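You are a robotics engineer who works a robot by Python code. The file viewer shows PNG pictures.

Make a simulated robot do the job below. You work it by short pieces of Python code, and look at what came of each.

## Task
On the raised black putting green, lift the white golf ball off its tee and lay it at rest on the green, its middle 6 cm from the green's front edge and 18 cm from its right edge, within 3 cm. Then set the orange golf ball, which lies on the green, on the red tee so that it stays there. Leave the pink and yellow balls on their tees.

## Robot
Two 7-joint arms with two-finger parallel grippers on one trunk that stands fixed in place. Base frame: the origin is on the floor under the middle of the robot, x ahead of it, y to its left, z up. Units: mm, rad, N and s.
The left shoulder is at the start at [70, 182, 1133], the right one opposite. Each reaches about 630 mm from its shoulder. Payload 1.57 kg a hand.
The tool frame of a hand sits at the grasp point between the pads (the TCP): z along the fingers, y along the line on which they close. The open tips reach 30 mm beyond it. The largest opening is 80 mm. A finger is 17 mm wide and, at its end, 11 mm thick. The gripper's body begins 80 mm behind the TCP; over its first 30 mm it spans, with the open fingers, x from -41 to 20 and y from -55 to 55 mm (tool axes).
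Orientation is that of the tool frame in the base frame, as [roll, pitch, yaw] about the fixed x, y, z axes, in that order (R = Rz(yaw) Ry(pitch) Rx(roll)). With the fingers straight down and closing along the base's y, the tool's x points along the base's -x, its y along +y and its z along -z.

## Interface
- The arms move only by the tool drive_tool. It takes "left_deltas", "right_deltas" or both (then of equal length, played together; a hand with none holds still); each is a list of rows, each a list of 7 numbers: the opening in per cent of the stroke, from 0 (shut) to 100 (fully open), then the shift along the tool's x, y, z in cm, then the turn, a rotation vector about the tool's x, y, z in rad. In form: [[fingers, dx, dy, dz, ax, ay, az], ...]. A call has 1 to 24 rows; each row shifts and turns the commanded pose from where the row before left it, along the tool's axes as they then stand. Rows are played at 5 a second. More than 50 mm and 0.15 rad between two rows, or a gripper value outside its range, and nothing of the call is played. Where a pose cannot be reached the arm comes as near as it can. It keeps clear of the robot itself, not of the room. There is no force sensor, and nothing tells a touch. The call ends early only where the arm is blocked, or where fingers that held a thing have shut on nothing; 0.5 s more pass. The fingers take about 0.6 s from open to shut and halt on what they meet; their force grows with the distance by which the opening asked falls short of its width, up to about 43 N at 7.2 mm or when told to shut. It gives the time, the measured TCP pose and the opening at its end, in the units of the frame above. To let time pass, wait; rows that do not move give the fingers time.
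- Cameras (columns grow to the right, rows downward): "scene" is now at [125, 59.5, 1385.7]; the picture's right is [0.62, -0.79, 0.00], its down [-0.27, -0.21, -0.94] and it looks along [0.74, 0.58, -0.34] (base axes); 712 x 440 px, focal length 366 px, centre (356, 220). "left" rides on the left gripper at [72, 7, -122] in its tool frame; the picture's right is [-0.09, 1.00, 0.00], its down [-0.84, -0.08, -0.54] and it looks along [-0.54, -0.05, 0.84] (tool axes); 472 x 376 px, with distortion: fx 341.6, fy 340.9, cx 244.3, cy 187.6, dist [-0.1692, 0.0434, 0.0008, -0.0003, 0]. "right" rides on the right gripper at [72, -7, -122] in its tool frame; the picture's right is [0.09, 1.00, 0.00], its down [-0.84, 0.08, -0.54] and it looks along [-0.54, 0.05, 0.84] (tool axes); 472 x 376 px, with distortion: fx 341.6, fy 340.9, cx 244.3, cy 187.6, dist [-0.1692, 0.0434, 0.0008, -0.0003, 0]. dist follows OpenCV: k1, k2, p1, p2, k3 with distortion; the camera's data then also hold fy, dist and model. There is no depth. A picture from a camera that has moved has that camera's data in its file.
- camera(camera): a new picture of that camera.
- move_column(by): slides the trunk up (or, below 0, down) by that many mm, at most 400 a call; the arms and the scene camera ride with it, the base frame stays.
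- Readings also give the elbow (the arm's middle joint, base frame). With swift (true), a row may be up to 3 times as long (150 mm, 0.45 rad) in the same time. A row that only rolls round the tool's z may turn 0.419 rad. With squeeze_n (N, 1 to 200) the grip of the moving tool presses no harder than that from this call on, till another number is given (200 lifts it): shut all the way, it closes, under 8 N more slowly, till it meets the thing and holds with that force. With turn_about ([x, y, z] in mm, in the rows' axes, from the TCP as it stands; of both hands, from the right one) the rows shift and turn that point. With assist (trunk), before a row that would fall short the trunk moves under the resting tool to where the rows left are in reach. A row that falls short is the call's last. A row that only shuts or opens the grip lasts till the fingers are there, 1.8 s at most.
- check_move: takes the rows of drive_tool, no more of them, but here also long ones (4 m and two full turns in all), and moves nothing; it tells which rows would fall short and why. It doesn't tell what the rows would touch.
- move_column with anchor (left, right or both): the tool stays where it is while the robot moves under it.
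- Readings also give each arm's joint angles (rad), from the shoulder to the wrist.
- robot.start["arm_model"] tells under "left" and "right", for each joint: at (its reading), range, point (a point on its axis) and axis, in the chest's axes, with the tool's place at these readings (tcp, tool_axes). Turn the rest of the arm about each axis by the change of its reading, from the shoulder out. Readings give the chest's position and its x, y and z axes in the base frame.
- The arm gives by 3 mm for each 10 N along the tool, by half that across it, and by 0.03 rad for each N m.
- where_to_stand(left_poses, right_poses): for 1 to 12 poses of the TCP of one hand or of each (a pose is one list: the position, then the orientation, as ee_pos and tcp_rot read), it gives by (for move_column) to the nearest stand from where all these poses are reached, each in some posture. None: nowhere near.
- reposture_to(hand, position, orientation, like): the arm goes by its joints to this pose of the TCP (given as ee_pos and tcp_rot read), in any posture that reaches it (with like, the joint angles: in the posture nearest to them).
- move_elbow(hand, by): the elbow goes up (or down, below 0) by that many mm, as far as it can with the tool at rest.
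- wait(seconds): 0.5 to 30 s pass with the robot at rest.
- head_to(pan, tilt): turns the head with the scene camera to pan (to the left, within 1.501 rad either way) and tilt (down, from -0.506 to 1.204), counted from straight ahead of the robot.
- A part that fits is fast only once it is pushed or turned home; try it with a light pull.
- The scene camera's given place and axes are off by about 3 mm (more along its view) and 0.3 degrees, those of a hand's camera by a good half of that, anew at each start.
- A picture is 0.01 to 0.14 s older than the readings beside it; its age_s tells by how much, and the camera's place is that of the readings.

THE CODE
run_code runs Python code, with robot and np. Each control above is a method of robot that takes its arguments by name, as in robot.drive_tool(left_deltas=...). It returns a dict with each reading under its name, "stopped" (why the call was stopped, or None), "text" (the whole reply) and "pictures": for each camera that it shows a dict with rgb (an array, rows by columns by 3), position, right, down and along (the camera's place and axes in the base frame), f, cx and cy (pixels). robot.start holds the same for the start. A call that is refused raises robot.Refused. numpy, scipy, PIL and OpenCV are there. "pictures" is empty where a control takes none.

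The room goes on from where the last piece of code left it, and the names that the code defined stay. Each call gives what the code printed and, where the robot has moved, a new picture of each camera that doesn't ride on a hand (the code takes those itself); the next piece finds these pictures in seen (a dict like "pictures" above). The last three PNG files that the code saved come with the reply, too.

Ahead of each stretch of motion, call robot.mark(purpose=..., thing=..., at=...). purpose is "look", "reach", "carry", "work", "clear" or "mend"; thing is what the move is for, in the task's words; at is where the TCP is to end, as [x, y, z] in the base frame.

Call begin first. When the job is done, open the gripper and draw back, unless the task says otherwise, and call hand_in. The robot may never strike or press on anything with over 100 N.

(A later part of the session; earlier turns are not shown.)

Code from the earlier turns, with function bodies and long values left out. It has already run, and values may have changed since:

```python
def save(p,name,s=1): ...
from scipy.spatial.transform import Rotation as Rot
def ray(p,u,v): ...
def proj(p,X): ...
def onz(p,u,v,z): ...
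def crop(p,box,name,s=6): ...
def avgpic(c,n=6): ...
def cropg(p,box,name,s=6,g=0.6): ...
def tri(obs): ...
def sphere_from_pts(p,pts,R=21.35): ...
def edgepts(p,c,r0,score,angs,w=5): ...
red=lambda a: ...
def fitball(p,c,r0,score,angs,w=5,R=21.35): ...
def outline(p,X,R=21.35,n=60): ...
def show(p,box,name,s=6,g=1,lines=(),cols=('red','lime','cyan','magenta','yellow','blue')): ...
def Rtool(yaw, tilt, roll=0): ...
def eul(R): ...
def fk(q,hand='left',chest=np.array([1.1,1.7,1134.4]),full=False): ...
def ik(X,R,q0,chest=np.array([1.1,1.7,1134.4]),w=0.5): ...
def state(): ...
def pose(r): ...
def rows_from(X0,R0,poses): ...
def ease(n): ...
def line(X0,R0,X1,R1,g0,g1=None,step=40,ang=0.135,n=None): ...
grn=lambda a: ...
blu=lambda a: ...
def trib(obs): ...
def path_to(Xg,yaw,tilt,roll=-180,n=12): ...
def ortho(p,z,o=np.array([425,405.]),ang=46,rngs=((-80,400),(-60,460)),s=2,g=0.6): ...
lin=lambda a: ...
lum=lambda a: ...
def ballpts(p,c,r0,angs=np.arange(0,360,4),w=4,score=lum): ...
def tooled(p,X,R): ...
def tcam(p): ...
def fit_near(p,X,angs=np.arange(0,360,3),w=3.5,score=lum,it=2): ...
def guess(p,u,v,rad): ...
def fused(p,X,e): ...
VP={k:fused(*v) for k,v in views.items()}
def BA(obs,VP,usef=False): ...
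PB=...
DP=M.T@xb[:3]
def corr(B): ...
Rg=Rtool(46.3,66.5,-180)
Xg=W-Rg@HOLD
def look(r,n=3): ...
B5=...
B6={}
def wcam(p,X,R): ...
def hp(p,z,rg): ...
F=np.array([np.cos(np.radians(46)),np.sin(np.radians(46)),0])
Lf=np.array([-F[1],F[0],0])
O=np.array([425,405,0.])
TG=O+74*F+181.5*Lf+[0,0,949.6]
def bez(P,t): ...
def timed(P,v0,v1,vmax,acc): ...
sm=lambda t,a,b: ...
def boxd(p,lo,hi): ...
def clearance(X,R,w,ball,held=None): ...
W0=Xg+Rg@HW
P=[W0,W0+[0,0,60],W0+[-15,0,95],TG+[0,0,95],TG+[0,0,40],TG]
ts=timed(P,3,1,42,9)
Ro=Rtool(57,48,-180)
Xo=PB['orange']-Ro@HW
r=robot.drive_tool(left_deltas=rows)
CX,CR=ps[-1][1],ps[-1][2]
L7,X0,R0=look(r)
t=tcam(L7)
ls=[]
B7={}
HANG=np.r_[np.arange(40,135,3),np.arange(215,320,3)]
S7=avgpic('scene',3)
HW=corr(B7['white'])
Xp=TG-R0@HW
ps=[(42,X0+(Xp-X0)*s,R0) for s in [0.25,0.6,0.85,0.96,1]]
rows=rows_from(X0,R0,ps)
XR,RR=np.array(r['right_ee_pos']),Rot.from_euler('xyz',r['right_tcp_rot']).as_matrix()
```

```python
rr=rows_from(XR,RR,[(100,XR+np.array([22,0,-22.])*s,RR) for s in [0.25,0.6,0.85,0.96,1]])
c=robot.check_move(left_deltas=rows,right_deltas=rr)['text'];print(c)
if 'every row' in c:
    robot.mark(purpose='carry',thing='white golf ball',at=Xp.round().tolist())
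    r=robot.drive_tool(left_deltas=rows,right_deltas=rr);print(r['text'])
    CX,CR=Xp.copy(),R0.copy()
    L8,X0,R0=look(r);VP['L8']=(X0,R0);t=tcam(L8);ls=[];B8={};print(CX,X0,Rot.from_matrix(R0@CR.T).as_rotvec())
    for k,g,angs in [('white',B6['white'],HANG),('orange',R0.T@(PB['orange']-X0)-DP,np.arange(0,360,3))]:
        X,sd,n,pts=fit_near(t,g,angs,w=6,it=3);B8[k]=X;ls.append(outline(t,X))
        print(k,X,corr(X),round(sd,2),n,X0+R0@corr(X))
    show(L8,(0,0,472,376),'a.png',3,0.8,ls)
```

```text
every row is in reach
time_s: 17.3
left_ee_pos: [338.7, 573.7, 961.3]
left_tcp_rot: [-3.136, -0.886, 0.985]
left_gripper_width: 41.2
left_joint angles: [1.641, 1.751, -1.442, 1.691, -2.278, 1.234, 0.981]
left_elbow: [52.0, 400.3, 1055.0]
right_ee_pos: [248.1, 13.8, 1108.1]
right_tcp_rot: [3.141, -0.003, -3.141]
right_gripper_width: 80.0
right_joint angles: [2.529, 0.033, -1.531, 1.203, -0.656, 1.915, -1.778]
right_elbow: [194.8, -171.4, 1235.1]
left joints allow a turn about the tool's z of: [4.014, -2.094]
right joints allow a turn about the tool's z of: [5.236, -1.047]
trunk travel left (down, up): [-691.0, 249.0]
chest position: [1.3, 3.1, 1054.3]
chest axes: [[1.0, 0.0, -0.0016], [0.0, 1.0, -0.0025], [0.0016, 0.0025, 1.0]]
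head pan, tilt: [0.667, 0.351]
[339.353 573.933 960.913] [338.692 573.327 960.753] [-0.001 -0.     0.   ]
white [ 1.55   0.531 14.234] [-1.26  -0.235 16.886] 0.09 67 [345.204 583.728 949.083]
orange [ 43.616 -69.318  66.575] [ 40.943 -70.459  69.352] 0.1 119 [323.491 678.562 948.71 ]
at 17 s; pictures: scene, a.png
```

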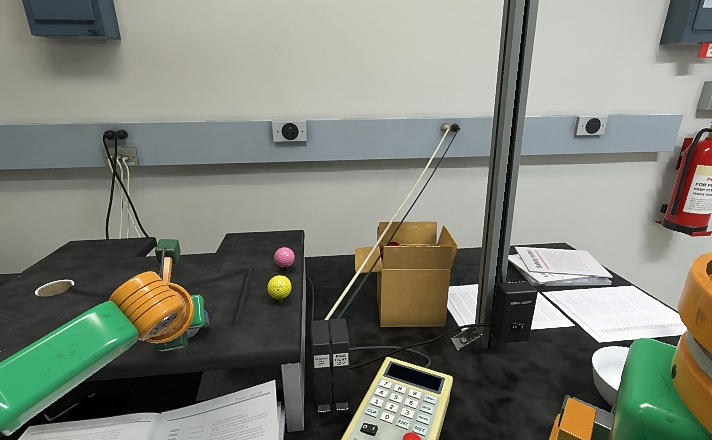

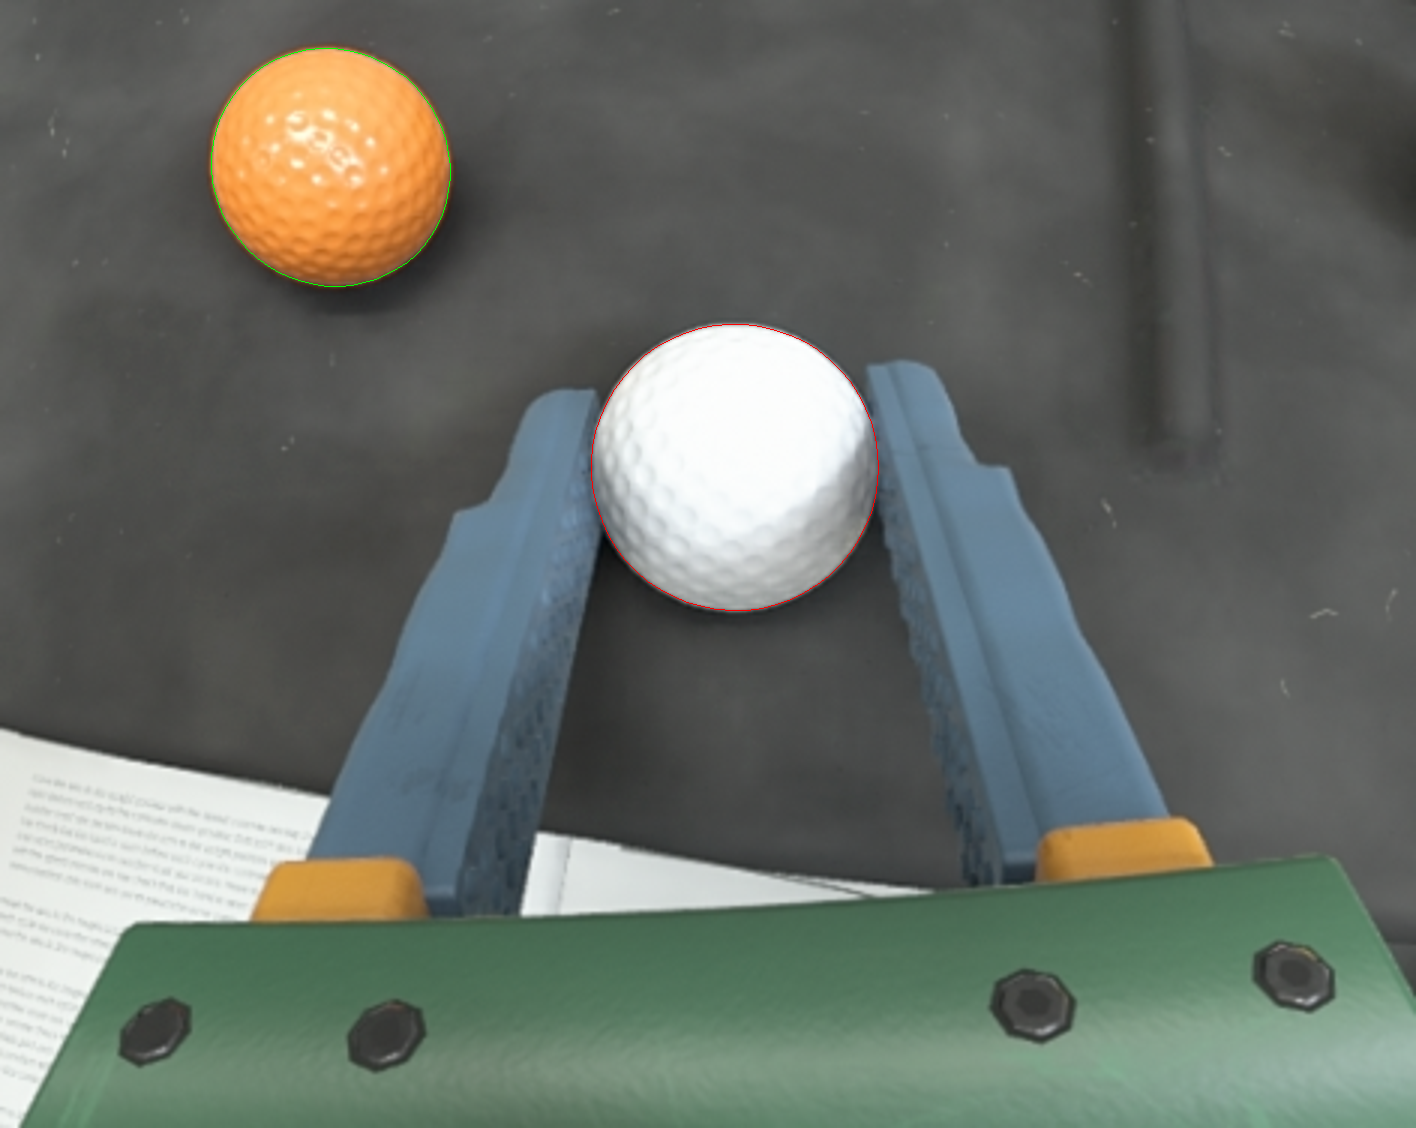

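```python
robot.mark(purpose='clear',thing='white golf ball',at=CX.round().tolist())
r=robot.drive_tool(left_deltas=[[76,0,0,0,0,0,0]]);print(r['left_gripper_width'],r['stopped'])
L9,X0,R0=look(r,2);t=tcam(L9)
Bw=fit_near(t,B8['white'],w=7,it=3);Bo=fit_near(t,B8['orange'],w=5,it=2)
print(corr(Bw[0]),Bw[1:3],X0+R0@corr(Bw[0]),X0+R0@corr(Bo[0]))
WN=CX+CR@corr(Bw[0]);ON=CX+CR@corr(Bo[0])
Ro=Rtool(57,49,-180);HO=np.array([-1.0,0,17.])
A0=CX+CR@HO
P=[A0,A0+[0,0,50],A0+[0,0,75],ON+[0,0,75],ON+[0,0,40],ON]
ts=timed(P,5,2,34,9);ps=[];rv=Rot.from_matrix(Ro@CR.T).as_rotvec()
for t_ in ts:
    R=Rot.from_rotvec(rv*sm(t_,0.1,0.9)).as_matrix()@CR;ps.append((76,bez(P,t_)-R@HO,R))
for g,X,R in ps: print((X+R@HO).round(1),[round(clearance(X,R,60,b)) for b in [WN,ON]],round(np.linalg.norm(X-R[:,2]*210-[71,183,1053])))
rows=rows_from(CX,CR,ps);c=robot.check_move(left_deltas=rows)['text'];print(c)
show(L9,(0,0,472,376),'a.png',2,0.8,[outline(t,Bw[0])])
```

```text
60.4 None
[-1.053 -0.462 16.585] (np.float64(0.11538952025937285), np.int64(119)) [346.13  584.705 949.24 ] [324.413 678.68  949.07 ]
[346.2 584.5 958.1] [8, 35] 316
[345.9 585.6 974.8] [11, 38] 319
[343.6 595.1 997.3] [21, 43] 332
[ 337.2  622.1 1010.2] [35, 37] 356
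[ 330.7  649.2 1006.7] [44, 25] 376
[326.2 667.9 993.4] [45, 15] 388
[324.3 676.  976.8] [38, 10] 392
[323.8 678.  963. ] [30, 9] 391
[323.8 678.3 953.9] [24, 9] 390
[323.8 678.3 949.6] [20, 9] 390
every row is in reach
at 18 s; pictures: scene, a.png
```

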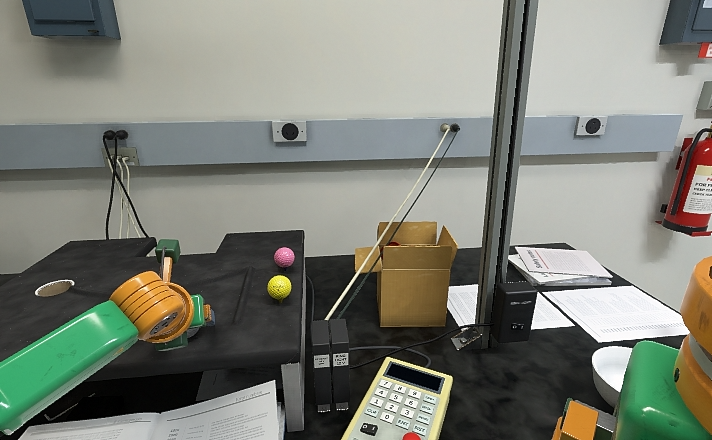

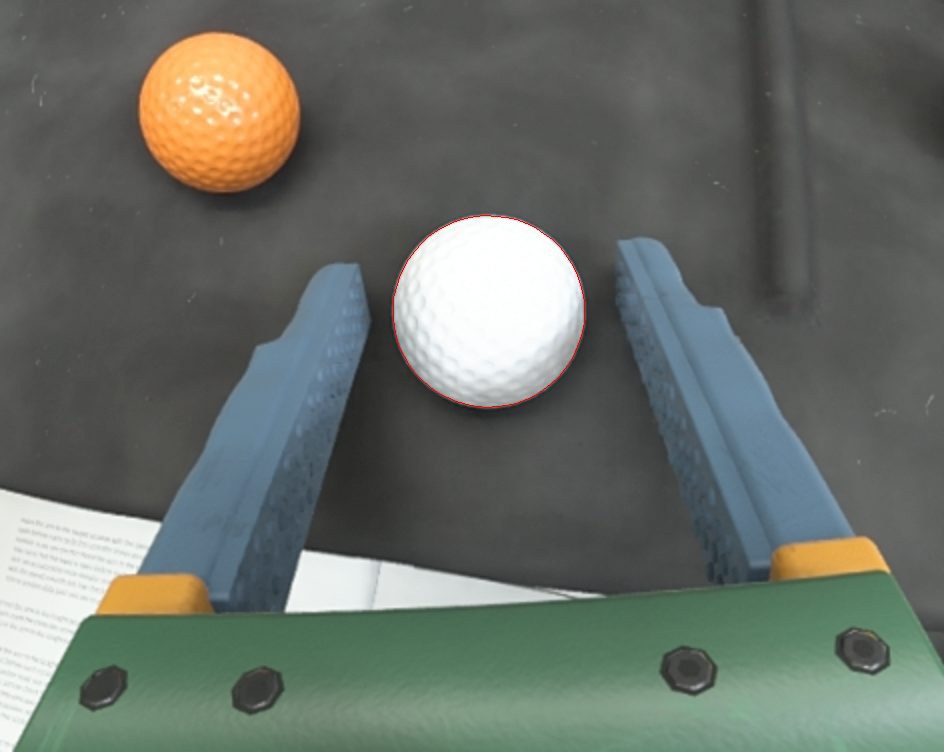

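```python
robot.mark(purpose='reach',thing='orange golf ball',at=ps[-1][1].round().tolist())
r=robot.drive_tool(left_deltas=rows);print(r['text'])
CX,CR=ps[-1][1],ps[-1][2]
L10,X0,R0=look(r);t=tcam(L10);print(CX,X0,Rot.from_matrix(R0@CR.T).as_rotvec())
Bo=fit_near(t,R0.T@(ON-X0)-DP,w=7,it=3);print(Bo[:3],corr(Bo[0]),X0+R0@corr(Bo[0]))
show(L10,(0,0,472,376),'a.png',2,0.8,[outline(t,Bo[0]),outline(t,R0.T@(WN-X0)-DP)])
```

```text
time_s: 20.2
left_ee_pos: [317.9, 667.9, 960.4]
left_tcp_rot: [-3.139, -0.855, 0.991]
left_gripper_width: 60.4
left_joint angles: [1.58, 1.621, -1.323, 1.03, -2.054, 0.997, 0.454]
left_elbow: [79.0, 399.6, 1057.9]
right_ee_pos: [249.0, 11.1, 1107.4]
right_tcp_rot: [3.141, -0.003, -3.141]
right_gripper_width: 80.0
right_joint angles: [2.527, 0.038, -1.531, 1.213, -0.656, 1.913, -1.777]
right_elbow: [193.8, -167.8, 1233.9]
left joints allow a turn about the tool's z of: [3.316, -2.443]
trunk travel left (down, up): [-691.0, 249.0]
chest position: [1.2, 3.4, 1054.3]
chest axes: [[1.0, 0.0, -0.0016], [0.0, 1.0, -0.0027], [0.0016, 0.0027, 1.0]]
head pan, tilt: [0.667, 0.351]
[317.123 668.111 961.537] [318.083 667.779 961.11 ] [ 0.001  0.001 -0.   ]
(array([ 1.108,  0.646, 14.347]), np.float64(0.1047188399685783), np.int64(118)) [-1.704 -0.12  16.999] [324.35  677.678 948.675]
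at 20 s; pictures: scene, a.png
```

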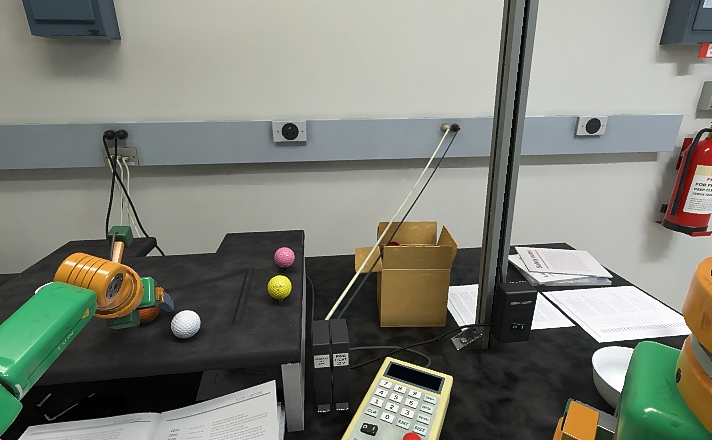

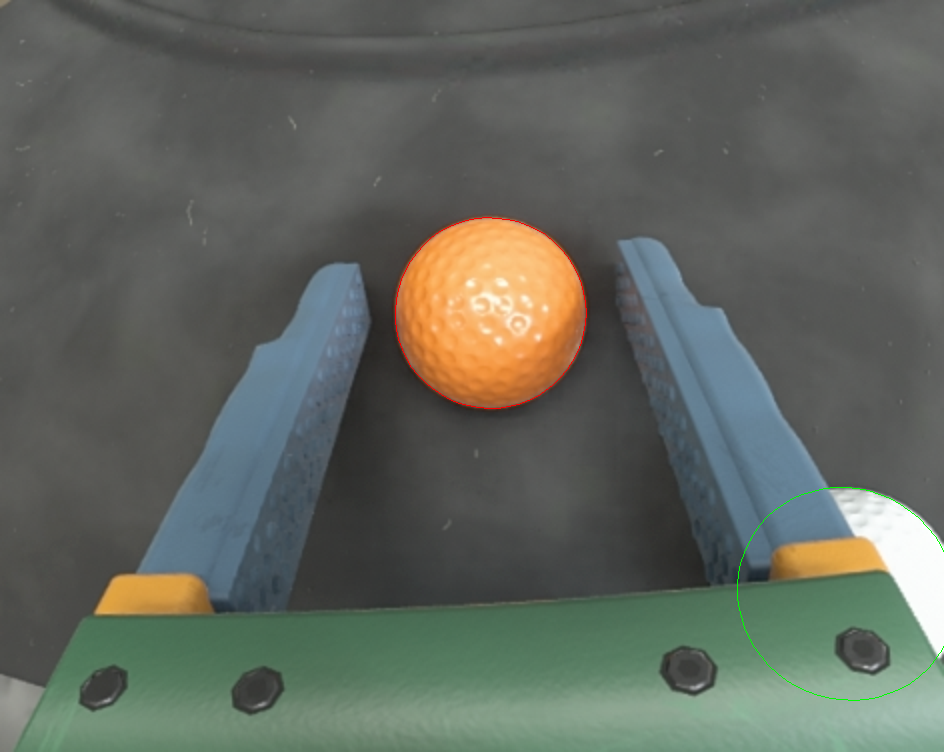

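```python
r=robot.drive_tool(left_deltas=[[42,0,0,0,0,0,0]],squeeze_n=12);print(r['left_gripper_width'],r['stopped'])
L11,X0,R0=look(r);t=tcam(L11)
Bo=fit_near(t,Bo[0],HANG,w=5,it=3);HO=corr(Bo[0]);print(Bo[:3],HO)
TEE=Xg+Rg@corr(B6['white']);print(TEE)
A0=CX+CR@HO;A1=TEE+[0,0,8]
P=[A0,A0+[0,0,65],A0+[0,0,105],A1+[-15,0,85],A1+[0,0,50],A1]
ts=timed(P,5,2,42,9);ps=[];rv=Rot.from_matrix(Rg@CR.T).as_rotvec()
for t_ in ts:
    R=Rot.from_rotvec(rv*sm(t_,0.08,0.72)).as_matrix()@CR;ps.append((42,bez(P,t_)-R@HO,R))
for g,X,R in ps: print((X+R@HO).round(1),[round(clearance(X,R,41,b,HO)) for b in [WN,PB['yellow'],PB['pink']]],round(np.linalg.norm(X-R[:,2]*210-[71,183,1053])))
rows=rows_from(CX,CR,ps);c=robot.check_move(left_deltas=rows)['text'];print(c,max(np.linalg.norm(x[4:]) for x in rows))
```

```text
41.6 None
(array([ 1.678,  0.529, 14.516]), np.float64(0.0904734598224629), np.int64(67)) [-1.132 -0.238 17.17 ]
[543.848 584.743 959.419]
[323.6 678.5 958.1] [32, 167, 212] 391
[324.6 678.  974.6] [42, 167, 212] 393
[331.8 674.8 997.5] [55, 162, 207] 395
[ 353.6  665.  1018.7] [64, 143, 189] 392
[ 387.   650.1 1031.1] [70, 115, 161] 387
[ 422.8  634.3 1035.6] [78, 88, 130] 386
[ 457.1  619.5 1034.7] [70, 66, 103] 388
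[ 486.8  606.9 1029.6] [68, 53, 81] 393
[ 511.3  596.8 1021. ] [73, 41, 65] 401
[ 529.5  589.6 1008.6] [78, 31, 47] 409
[539.7 585.9 993.8] [78, 25, 34] 413
[543.1 584.9 980.6] [75, 19, 27] 414
[543.8 584.7 971.7] [73, 12, 25] 414
[543.8 584.7 967.4] [71, 9, 24] 414
every row is in reach 0.08497954221707754
at 22 s; pictures: scene
```

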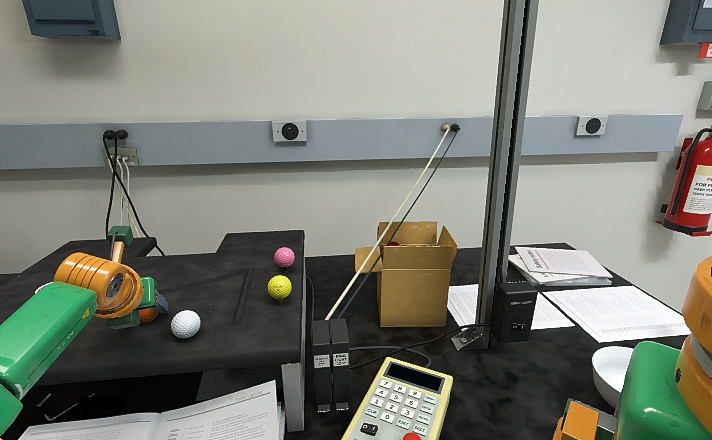

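```python
print('tee top in L7',proj(wcam(L7,*VP['L7']),TEE-[0,0,20.5])*3)
robot.mark(purpose='carry',thing='orange golf ball',at=(TEE-Rg@HO).round().tolist())
r=robot.drive_tool(left_deltas=rows);print(r['text'])
CX,CR=ps[-1][1],ps[-1][2]
YANG=np.arange(200,330,3);PANG=np.r_[np.arange(150,360,3),np.arange(0,30,3)]
def three(r,held,name='a.png',hang=HANG):
    p,X0,R0=look(r,4);t=tcam(p);B={};ls=[]
    for k,g,angs in [('pink',R0.T@(PB['pink']-X0)-DP,PANG),('mid',held,hang),('yellow',R0.T@(PB['yellow']-X0)-DP,YANG)]:
        X,sd,n,pts=fit_near(t,g,angs,w=6,it=3);B[k]=corr(X);ls.append(outline(t,X))
        print(k,corr(X),round(sd,2),n,X0+R0@corr(X))
    show(p,(0,0,472,376),name,3,0.8,ls)
    for k in ['pink','yellow']:
        for ref,Rr in ((B5,VP['L5'][1]),(B6,VP['L6'][1])):
            print('offset from seat by',k,R0@(B['mid']-B[k])-Rr@(corr(ref['white'])-corr(ref[k])))
    return p,X0,R0,B
L12,X0,R0,B12=three(r,Bo[0])
```

```text
tee top in L7 [[1420.671   48.691]]
time_s: 25.6
left_ee_pos: [533.4, 572.7, 976.2]
left_tcp_rot: [-3.136, -1.161, 0.803]
left_gripper_width: 41.6
left_joint angles: [1.503, 0.956, -1.337, 0.653, -2.503, 0.682, 0.85]
left_elbow: [212.5, 348.9, 1050.1]
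right_ee_pos: [249.1, 11.2, 1107.4]
right_tcp_rot: [3.141, -0.003, -3.141]
right_gripper_width: 80.0
right_joint angles: [2.529, 0.038, -1.531, 1.216, -0.654, 1.909, -1.772]
right_elbow: [196.2, -169.2, 1233.6]
left joints allow a turn about the tool's z of: [4.014, -2.443]
trunk travel left (down, up): [-691.0, 249.0]
chest position: [2.6, 3.6, 1053.8]
chest axes: [[1.0, 0.0, -0.0026], [0.0, 1.0, -0.0023], [0.0026, 0.0023, 1.0]]
head pan, tilt: [0.667, 0.351]
pink [17.548  4.298 80.584] 0.09 80 [592.308 628.173 959.961]
mid [-1.012 -0.183 17.013] 0.13 65 [543.73  583.707 968.254]
yellow [-32.601   0.178 -35.048] 0.11 43 [502.33  539.818 959.999]
offset from seat by pink [0.139 0.086 8.268]
offset from seat by pink [0.267 0.22  7.98 ]
offset from seat by yellow [0.482 0.081 8.131]
offset from seat by yellow [0.4   0.28  7.875]
at 26 s; pictures: scene, a.png
```

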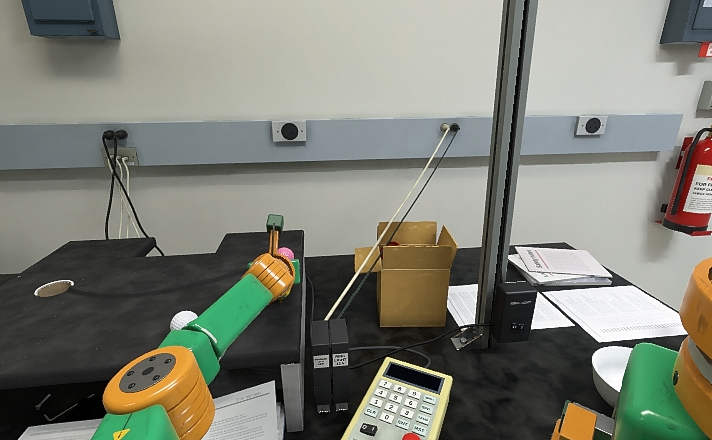

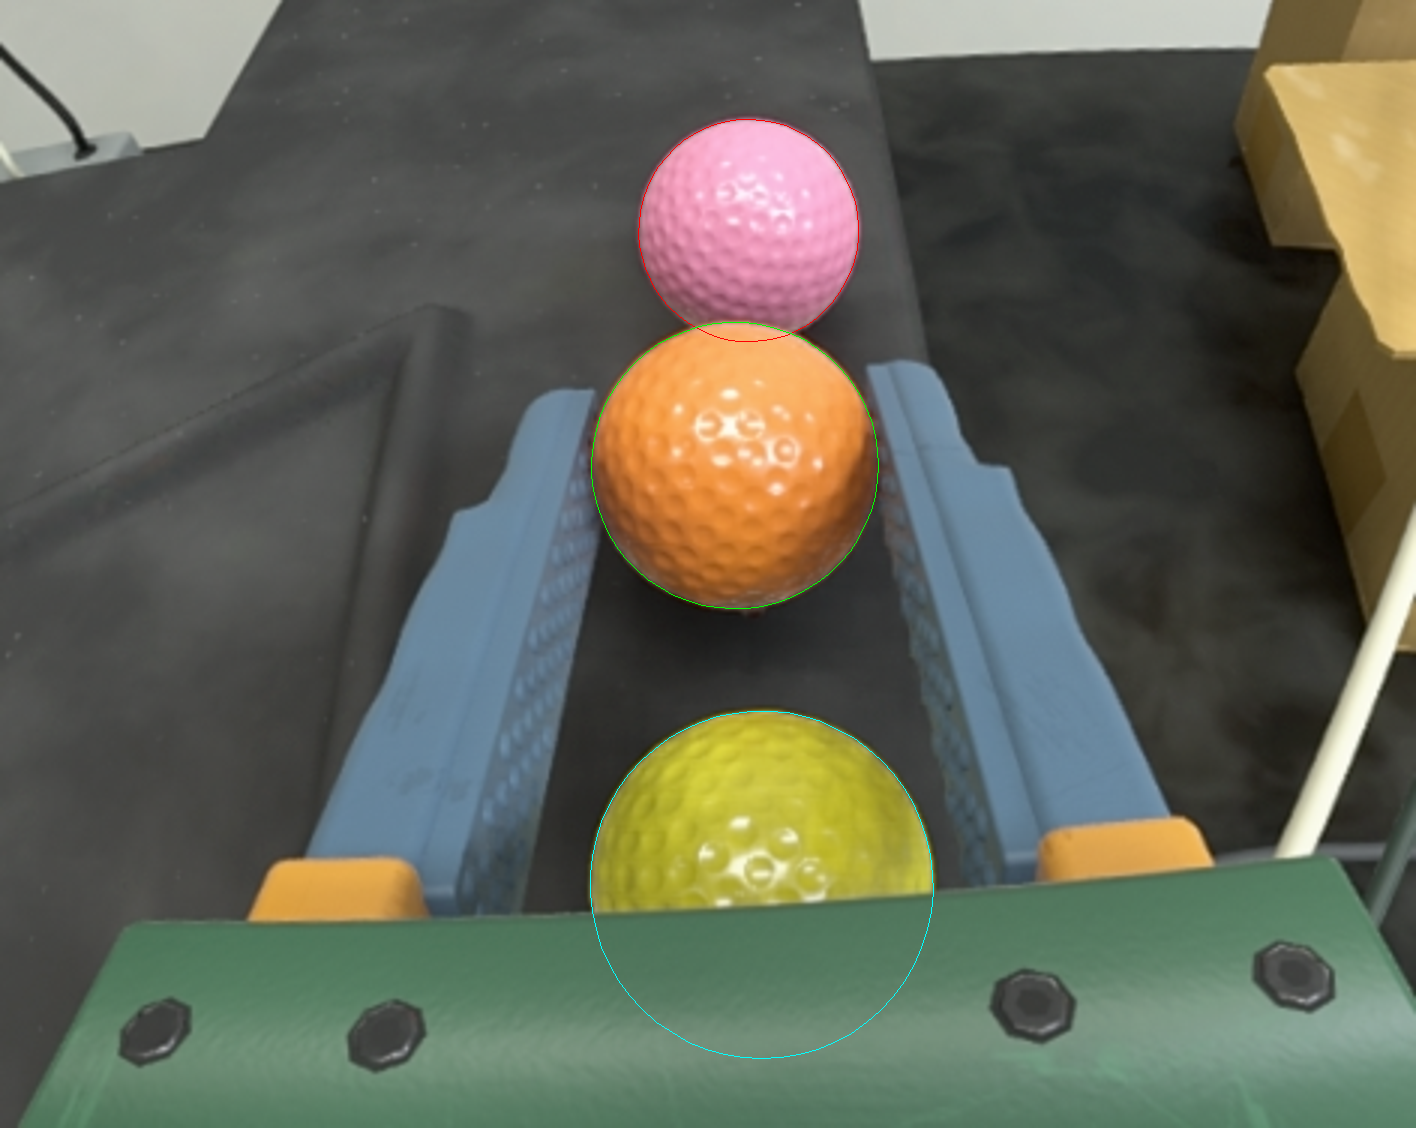

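```python
d=-np.array([0.3,0.1,8.1])
ps=[(42,CX+d*s,CR) for s in [0.35,0.7,0.92,1]]
r=robot.drive_tool(left_deltas=rows_from(CX,CR,ps));print(r['left_ee_pos'],r['left_gripper_width'],r['stopped'])
CX=ps[-1][1]
L13,X0,R0,B13=three(r,Bo[0])
```

```text
[533.4, 574.1, 969.0] 41.6 None
pink [24.768  4.872 78.727] 0.09 80 [593.643 630.29  960.239]
mid [-0.981 -0.176 16.979] 0.12 65 [543.797 585.39  961.123]
yellow [-25.369   0.777 -37.006] 0.11 44 [503.583 541.893 960.158]
offset from seat by pink [-1.128 -0.348  0.859]
offset from seat by pink [-1.    -0.214  0.571]
offset from seat by yellow [-0.704 -0.312  0.84 ]
offset from seat by yellow [-0.786 -0.113  0.584]
at 27 s; pictures: scene, a.png
```

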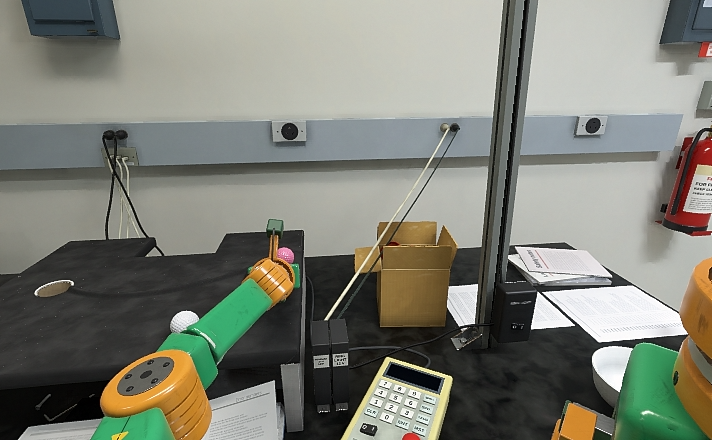

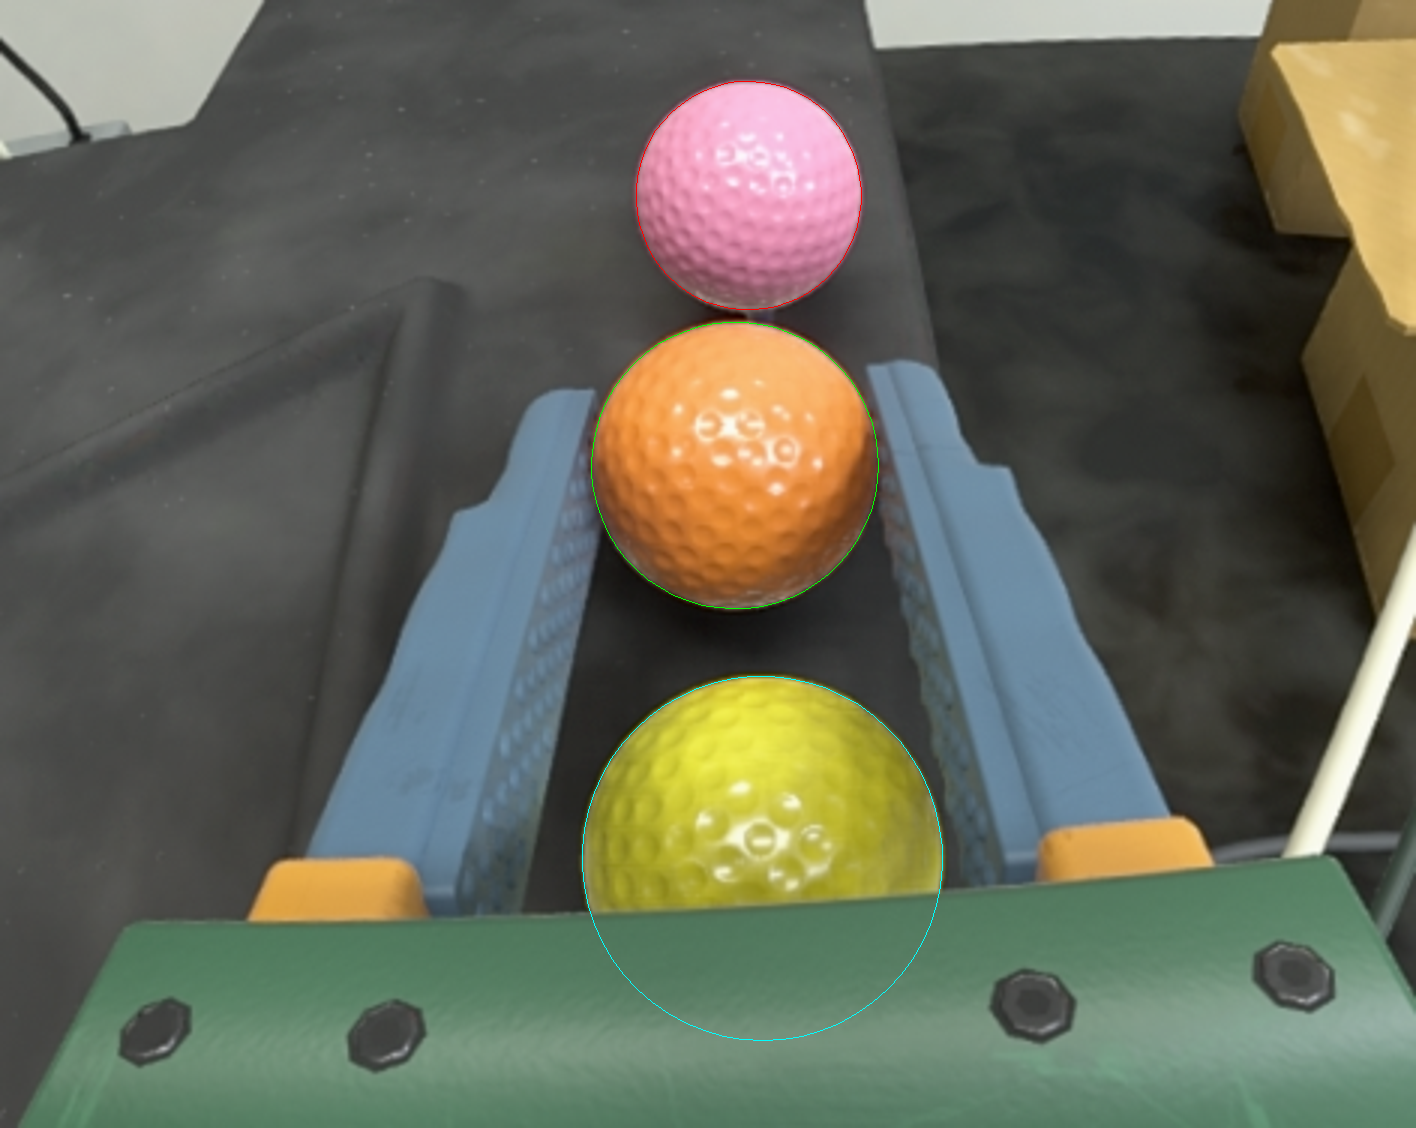

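```python
d=np.array([0.6,0.2,-0.6])
ps=[(42,CX+d,CR)]
r=robot.drive_tool(left_deltas=rows_from(CX,CR,ps));CX=ps[-1][1]
L14,X0,R0,B14=three(r,Bo[0])
off=np.mean([R0@(B14['mid']-B14[k])-VP['L5'][1]@(corr(B5['white'])-corr(B5[k])) for k in ['pink','yellow']],0);print(off)
if np.linalg.norm(off[:2])<1.3 and off[2]<1.2:
    robot.mark(purpose='clear',thing='orange golf ball',at=CX.round().tolist())
    r=robot.drive_tool(left_deltas=[[64,0,0,0,0,0,0]]);print(r['left_gripper_width'],r['stopped'])
    L15,X0,R0,B15=three(r,Bo[0])
```

```text
pink [24.897  5.237 78.513] 0.1 80 [594.506 628.51  958.829]
mid [-0.978 -0.19  16.992] 0.12 65 [544.523 583.958 959.595]
yellow [-25.235   1.177 -37.193] 0.1 44 [504.542 540.056 958.907]
offset from seat by pink [-1.266  0.     0.742]
offset from seat by pink [-1.137  0.134  0.453]
offset from seat by yellow [-0.936  0.093  0.564]
offset from seat by yellow [-1.019  0.293  0.308]
[-1.101  0.047  0.653]
51.8 None
pink [25.388  4.335 78.261] 0.1 80 [593.584 628.986 959.392]
mid [-0.77  -0.176 17.305] 0.11 66 [544.52 584.12 959.72]
yellow [-24.574   0.417 -37.805] 0.09 44 [503.498 540.289 959.861]
offset from seat by pink [-0.347 -0.314  0.303]
offset from seat by pink [-0.218 -0.179  0.015]
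offset from seat by yellow [ 0.105  0.023 -0.266]
offset from seat by yellow [ 0.023  0.222 -0.521]
at 28 s; pictures: scene, a.png
```

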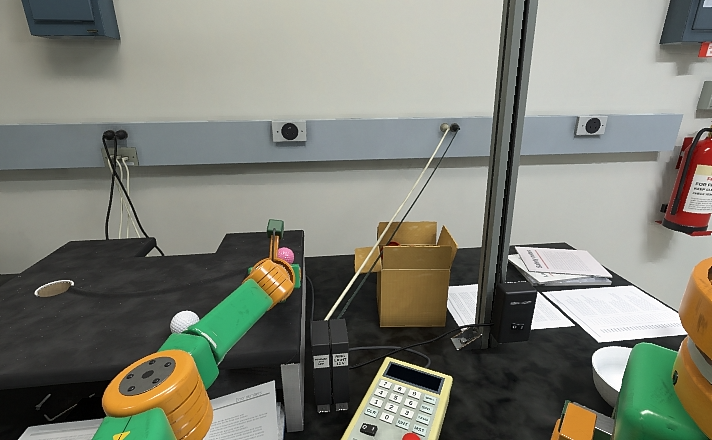

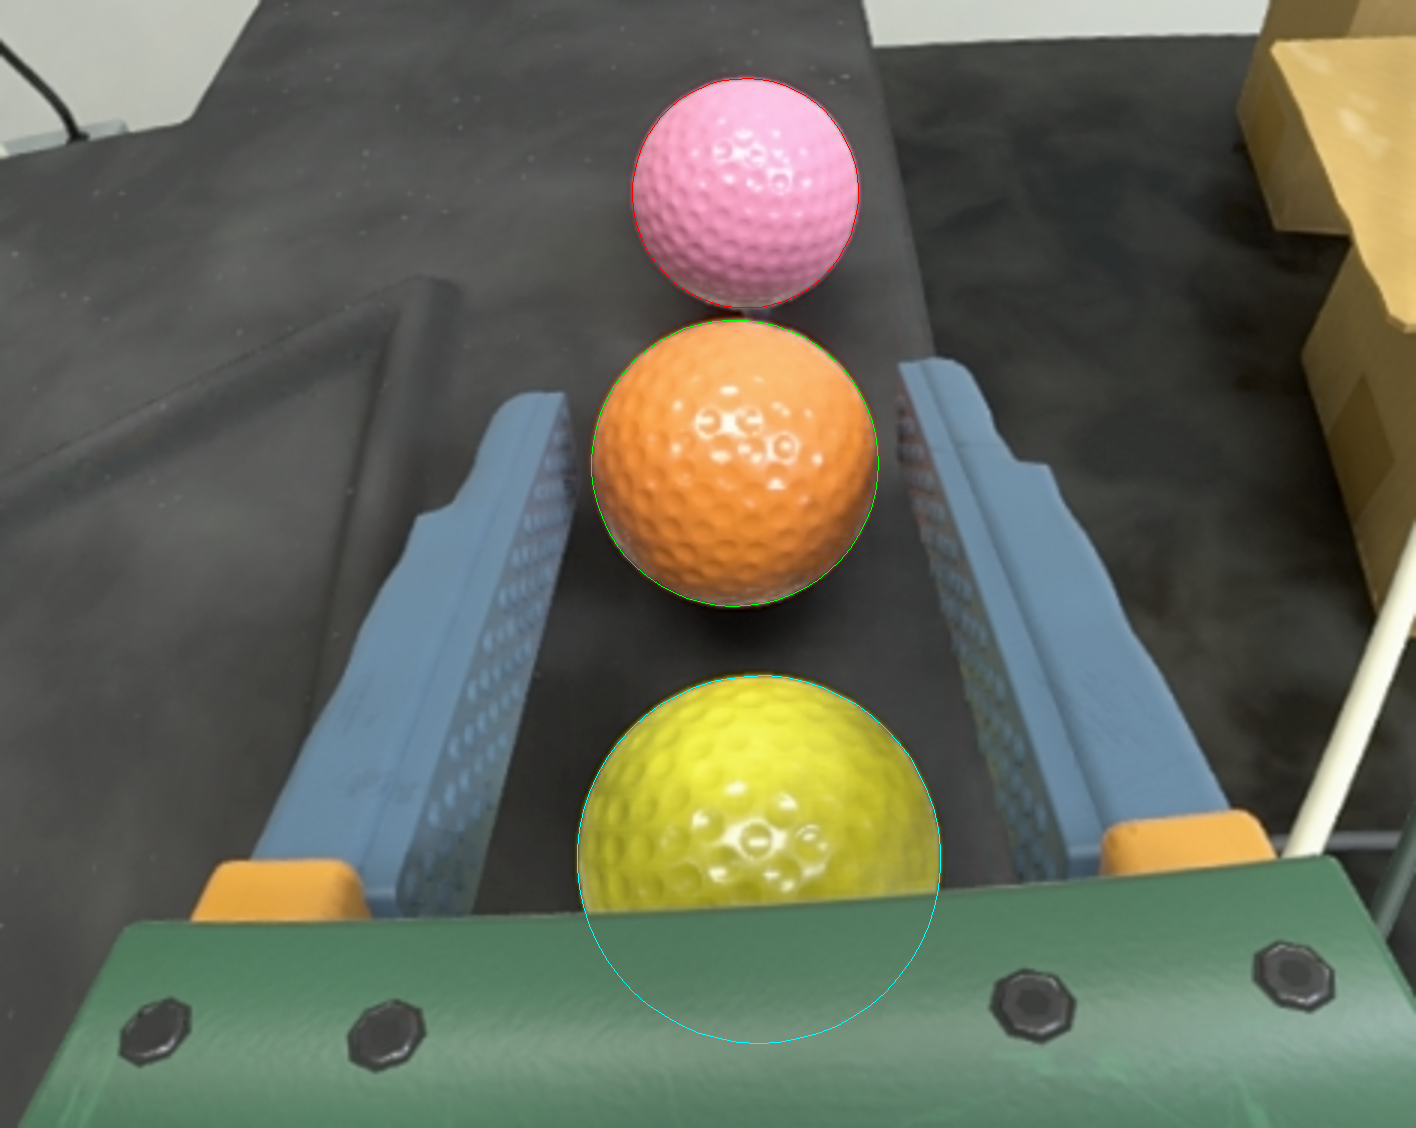

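```python
XE=np.array([462,500,1075.])
P=[CX,CX+[-8,-8,40],XE]
ts=timed(P,2,6,40,9)
ps=[(100,bez(P,t_),CR) for t_ in ts]
print([[round(clearance(X,R,52,b)) for b in [TEE,PB['yellow'],PB['pink']]] for g,X,R in ps])
rows=rows_from(CX,CR,ps);c=robot.check_move(left_deltas=rows)['text'];print(c)
if 'every row' in c:
    robot.mark(purpose='clear',thing='orange golf ball',at=XE.tolist())
    r=robot.drive_tool(left_deltas=rows);print(r['text'])
    L16,X0,R0=look(r);t=tcam(L16)
    for k,b in [('pink',PB['pink']),('orange',TEE),('yellow',PB['yellow'])]:
        X,sd,n,pts=fit_near(t,R0.T@(b-X0)-DP,w=5,it=3);print(k,X0+R0@corr(X),X0+R0@corr(X)-b)
    S16=avgpic('scene',3)
    show(L16,(0,0,472,376),'a.png',2,0.8);cropg(S16,(60,200,340,400),'b.png',5,0.8)
    Xw=fit_near(S16,guess(S16,185.5,324.5,15),w=3)[0];Xw=S16['position']+(Xw-S16['position'])*(949.3-S16['position'][2])/(Xw[2]-S16['position'][2])
    print('white (scene): from front',(Xw-O)@F-6,'from right',(Xw-O)@Lf+2,' (hand):',(WN-O)@F-14,(WN-O)@Lf-1.5)
```

```text
[[4, 11, 36], [5, 16, 44], [14, 25, 61], [36, 35, 85], [59, 44, 109], [79, 56, 130], [95, 68, 146], [107, 77, 159], [115, 83, 166]]
every row is in reach
time_s: 30.5
left_ee_pos: [462.0, 499.7, 1074.8]
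left_tcp_rot: [-3.136, -1.161, 0.804]
left_gripper_width: 79.0
left_joint angles: [1.689, 1.304, -1.232, 1.576, -2.519, 1.365, 0.951]
left_elbow: [146.6, 389.0, 1070.8]
right_ee_pos: [249.0, 11.0, 1107.4]
right_tcp_rot: [3.141, -0.003, -3.141]
right_gripper_width: 80.0
right_joint angles: [2.529, 0.037, -1.531, 1.215, -0.654, 1.909, -1.773]
right_elbow: [196.2, -169.2, 1233.6]
left joints allow a turn about the tool's z of: [4.014, -2.094]
trunk travel left (down, up): [-691.0, 249.0]
chest position: [1.6, 2.4, 1053.6]
chest axes: [[1.0, 0.0, -0.0021], [0.0, 1.0, -0.0021], [0.0021, 0.0021, 1.0]]
head pan, tilt: [0.667, 0.351]
pink [593.497 629.661 958.913] [ 0.472  0.209 -0.597]
orange [544.27  584.478 959.55 ] [ 0.422 -0.264  0.131]
yellow [503.573 540.989 959.178] [ 0.155 -0.181 -0.065]
white (scene): from front 58.549621771151465 from right 178.95689444098656  (hand): 59.89399137043384 180.2101266199028
at 31 s; pictures: scene, a.png, b.png
```

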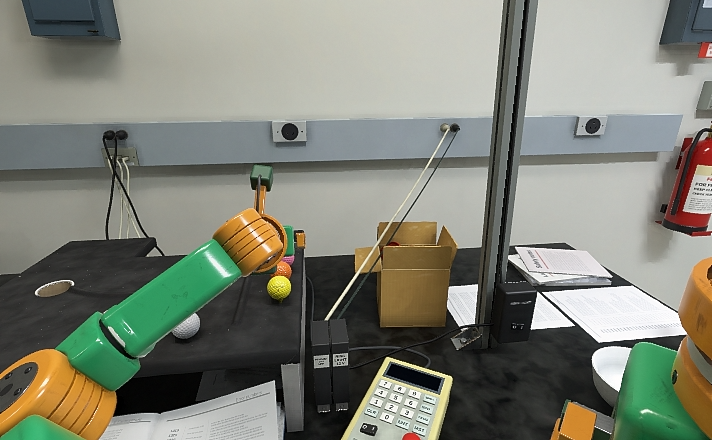

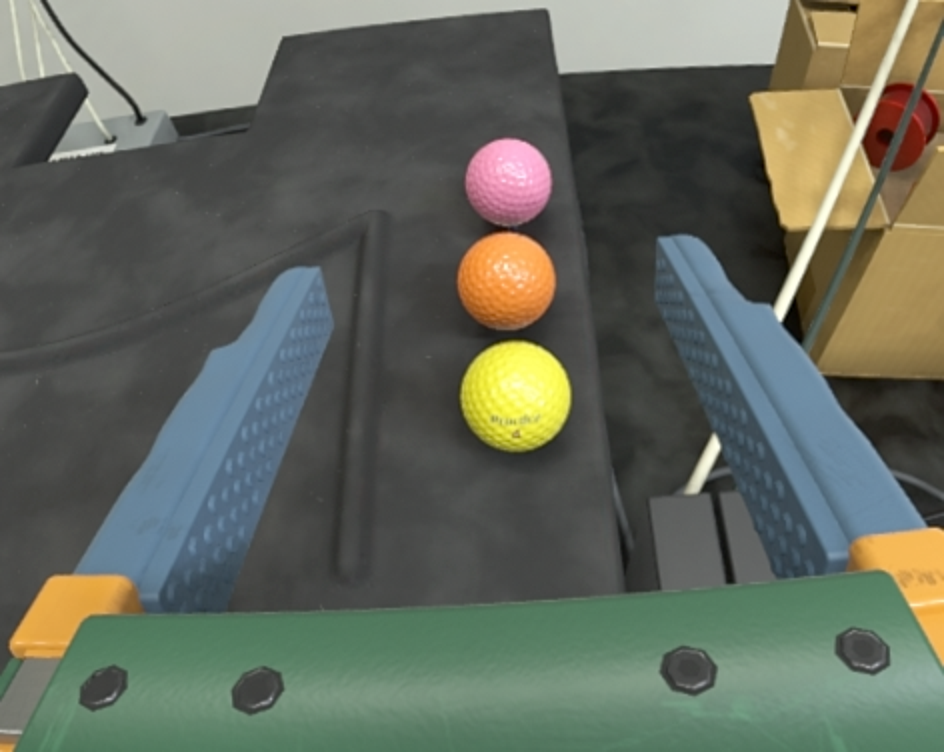

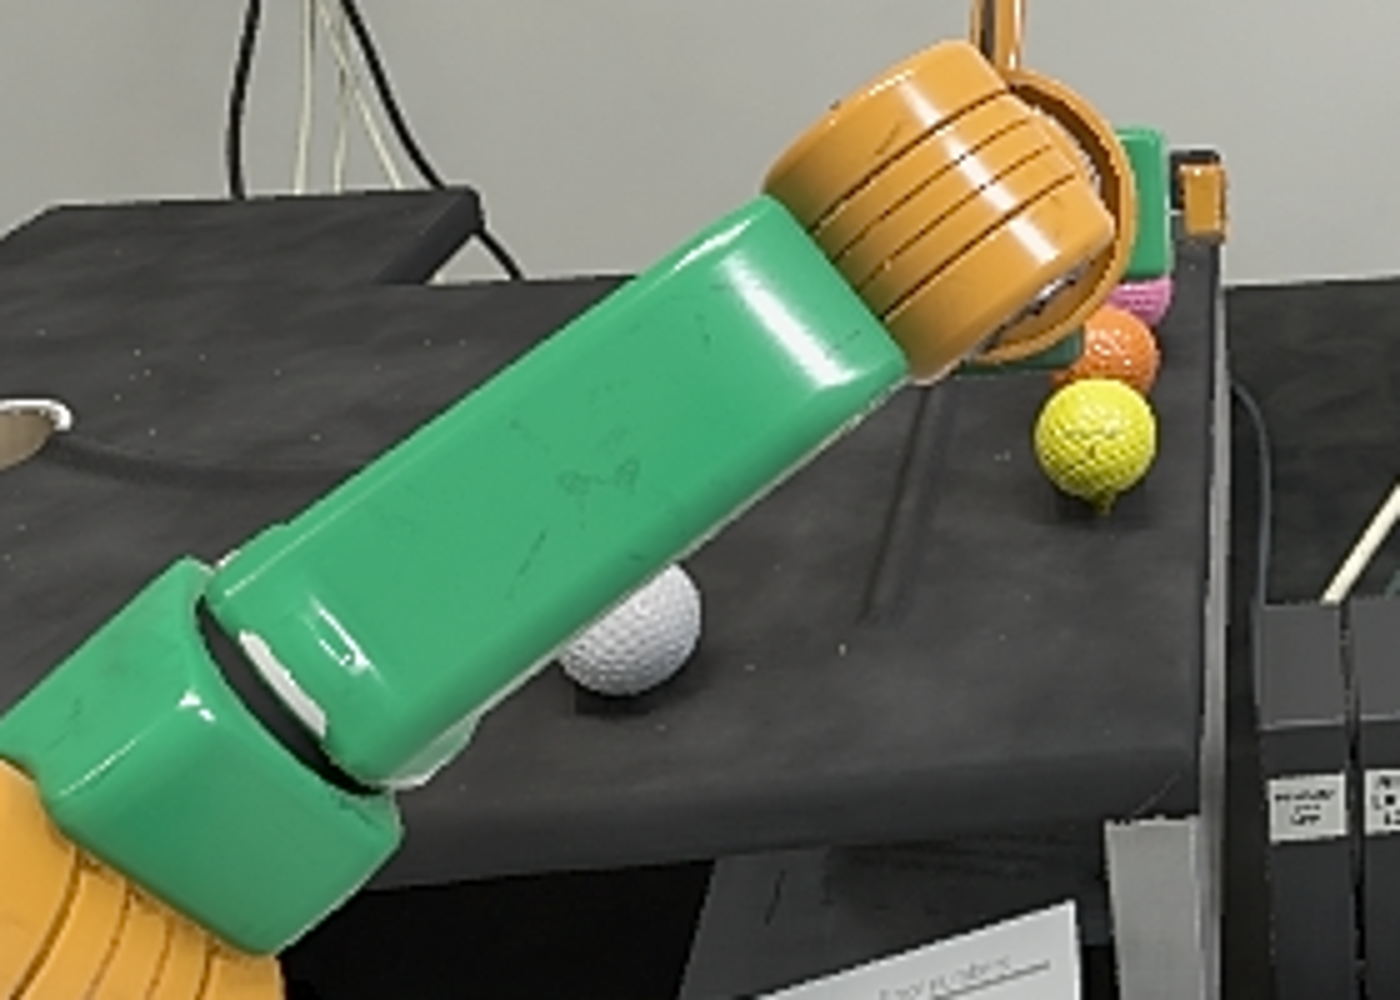

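Request:
hand_in()

```text
Handed in.
```

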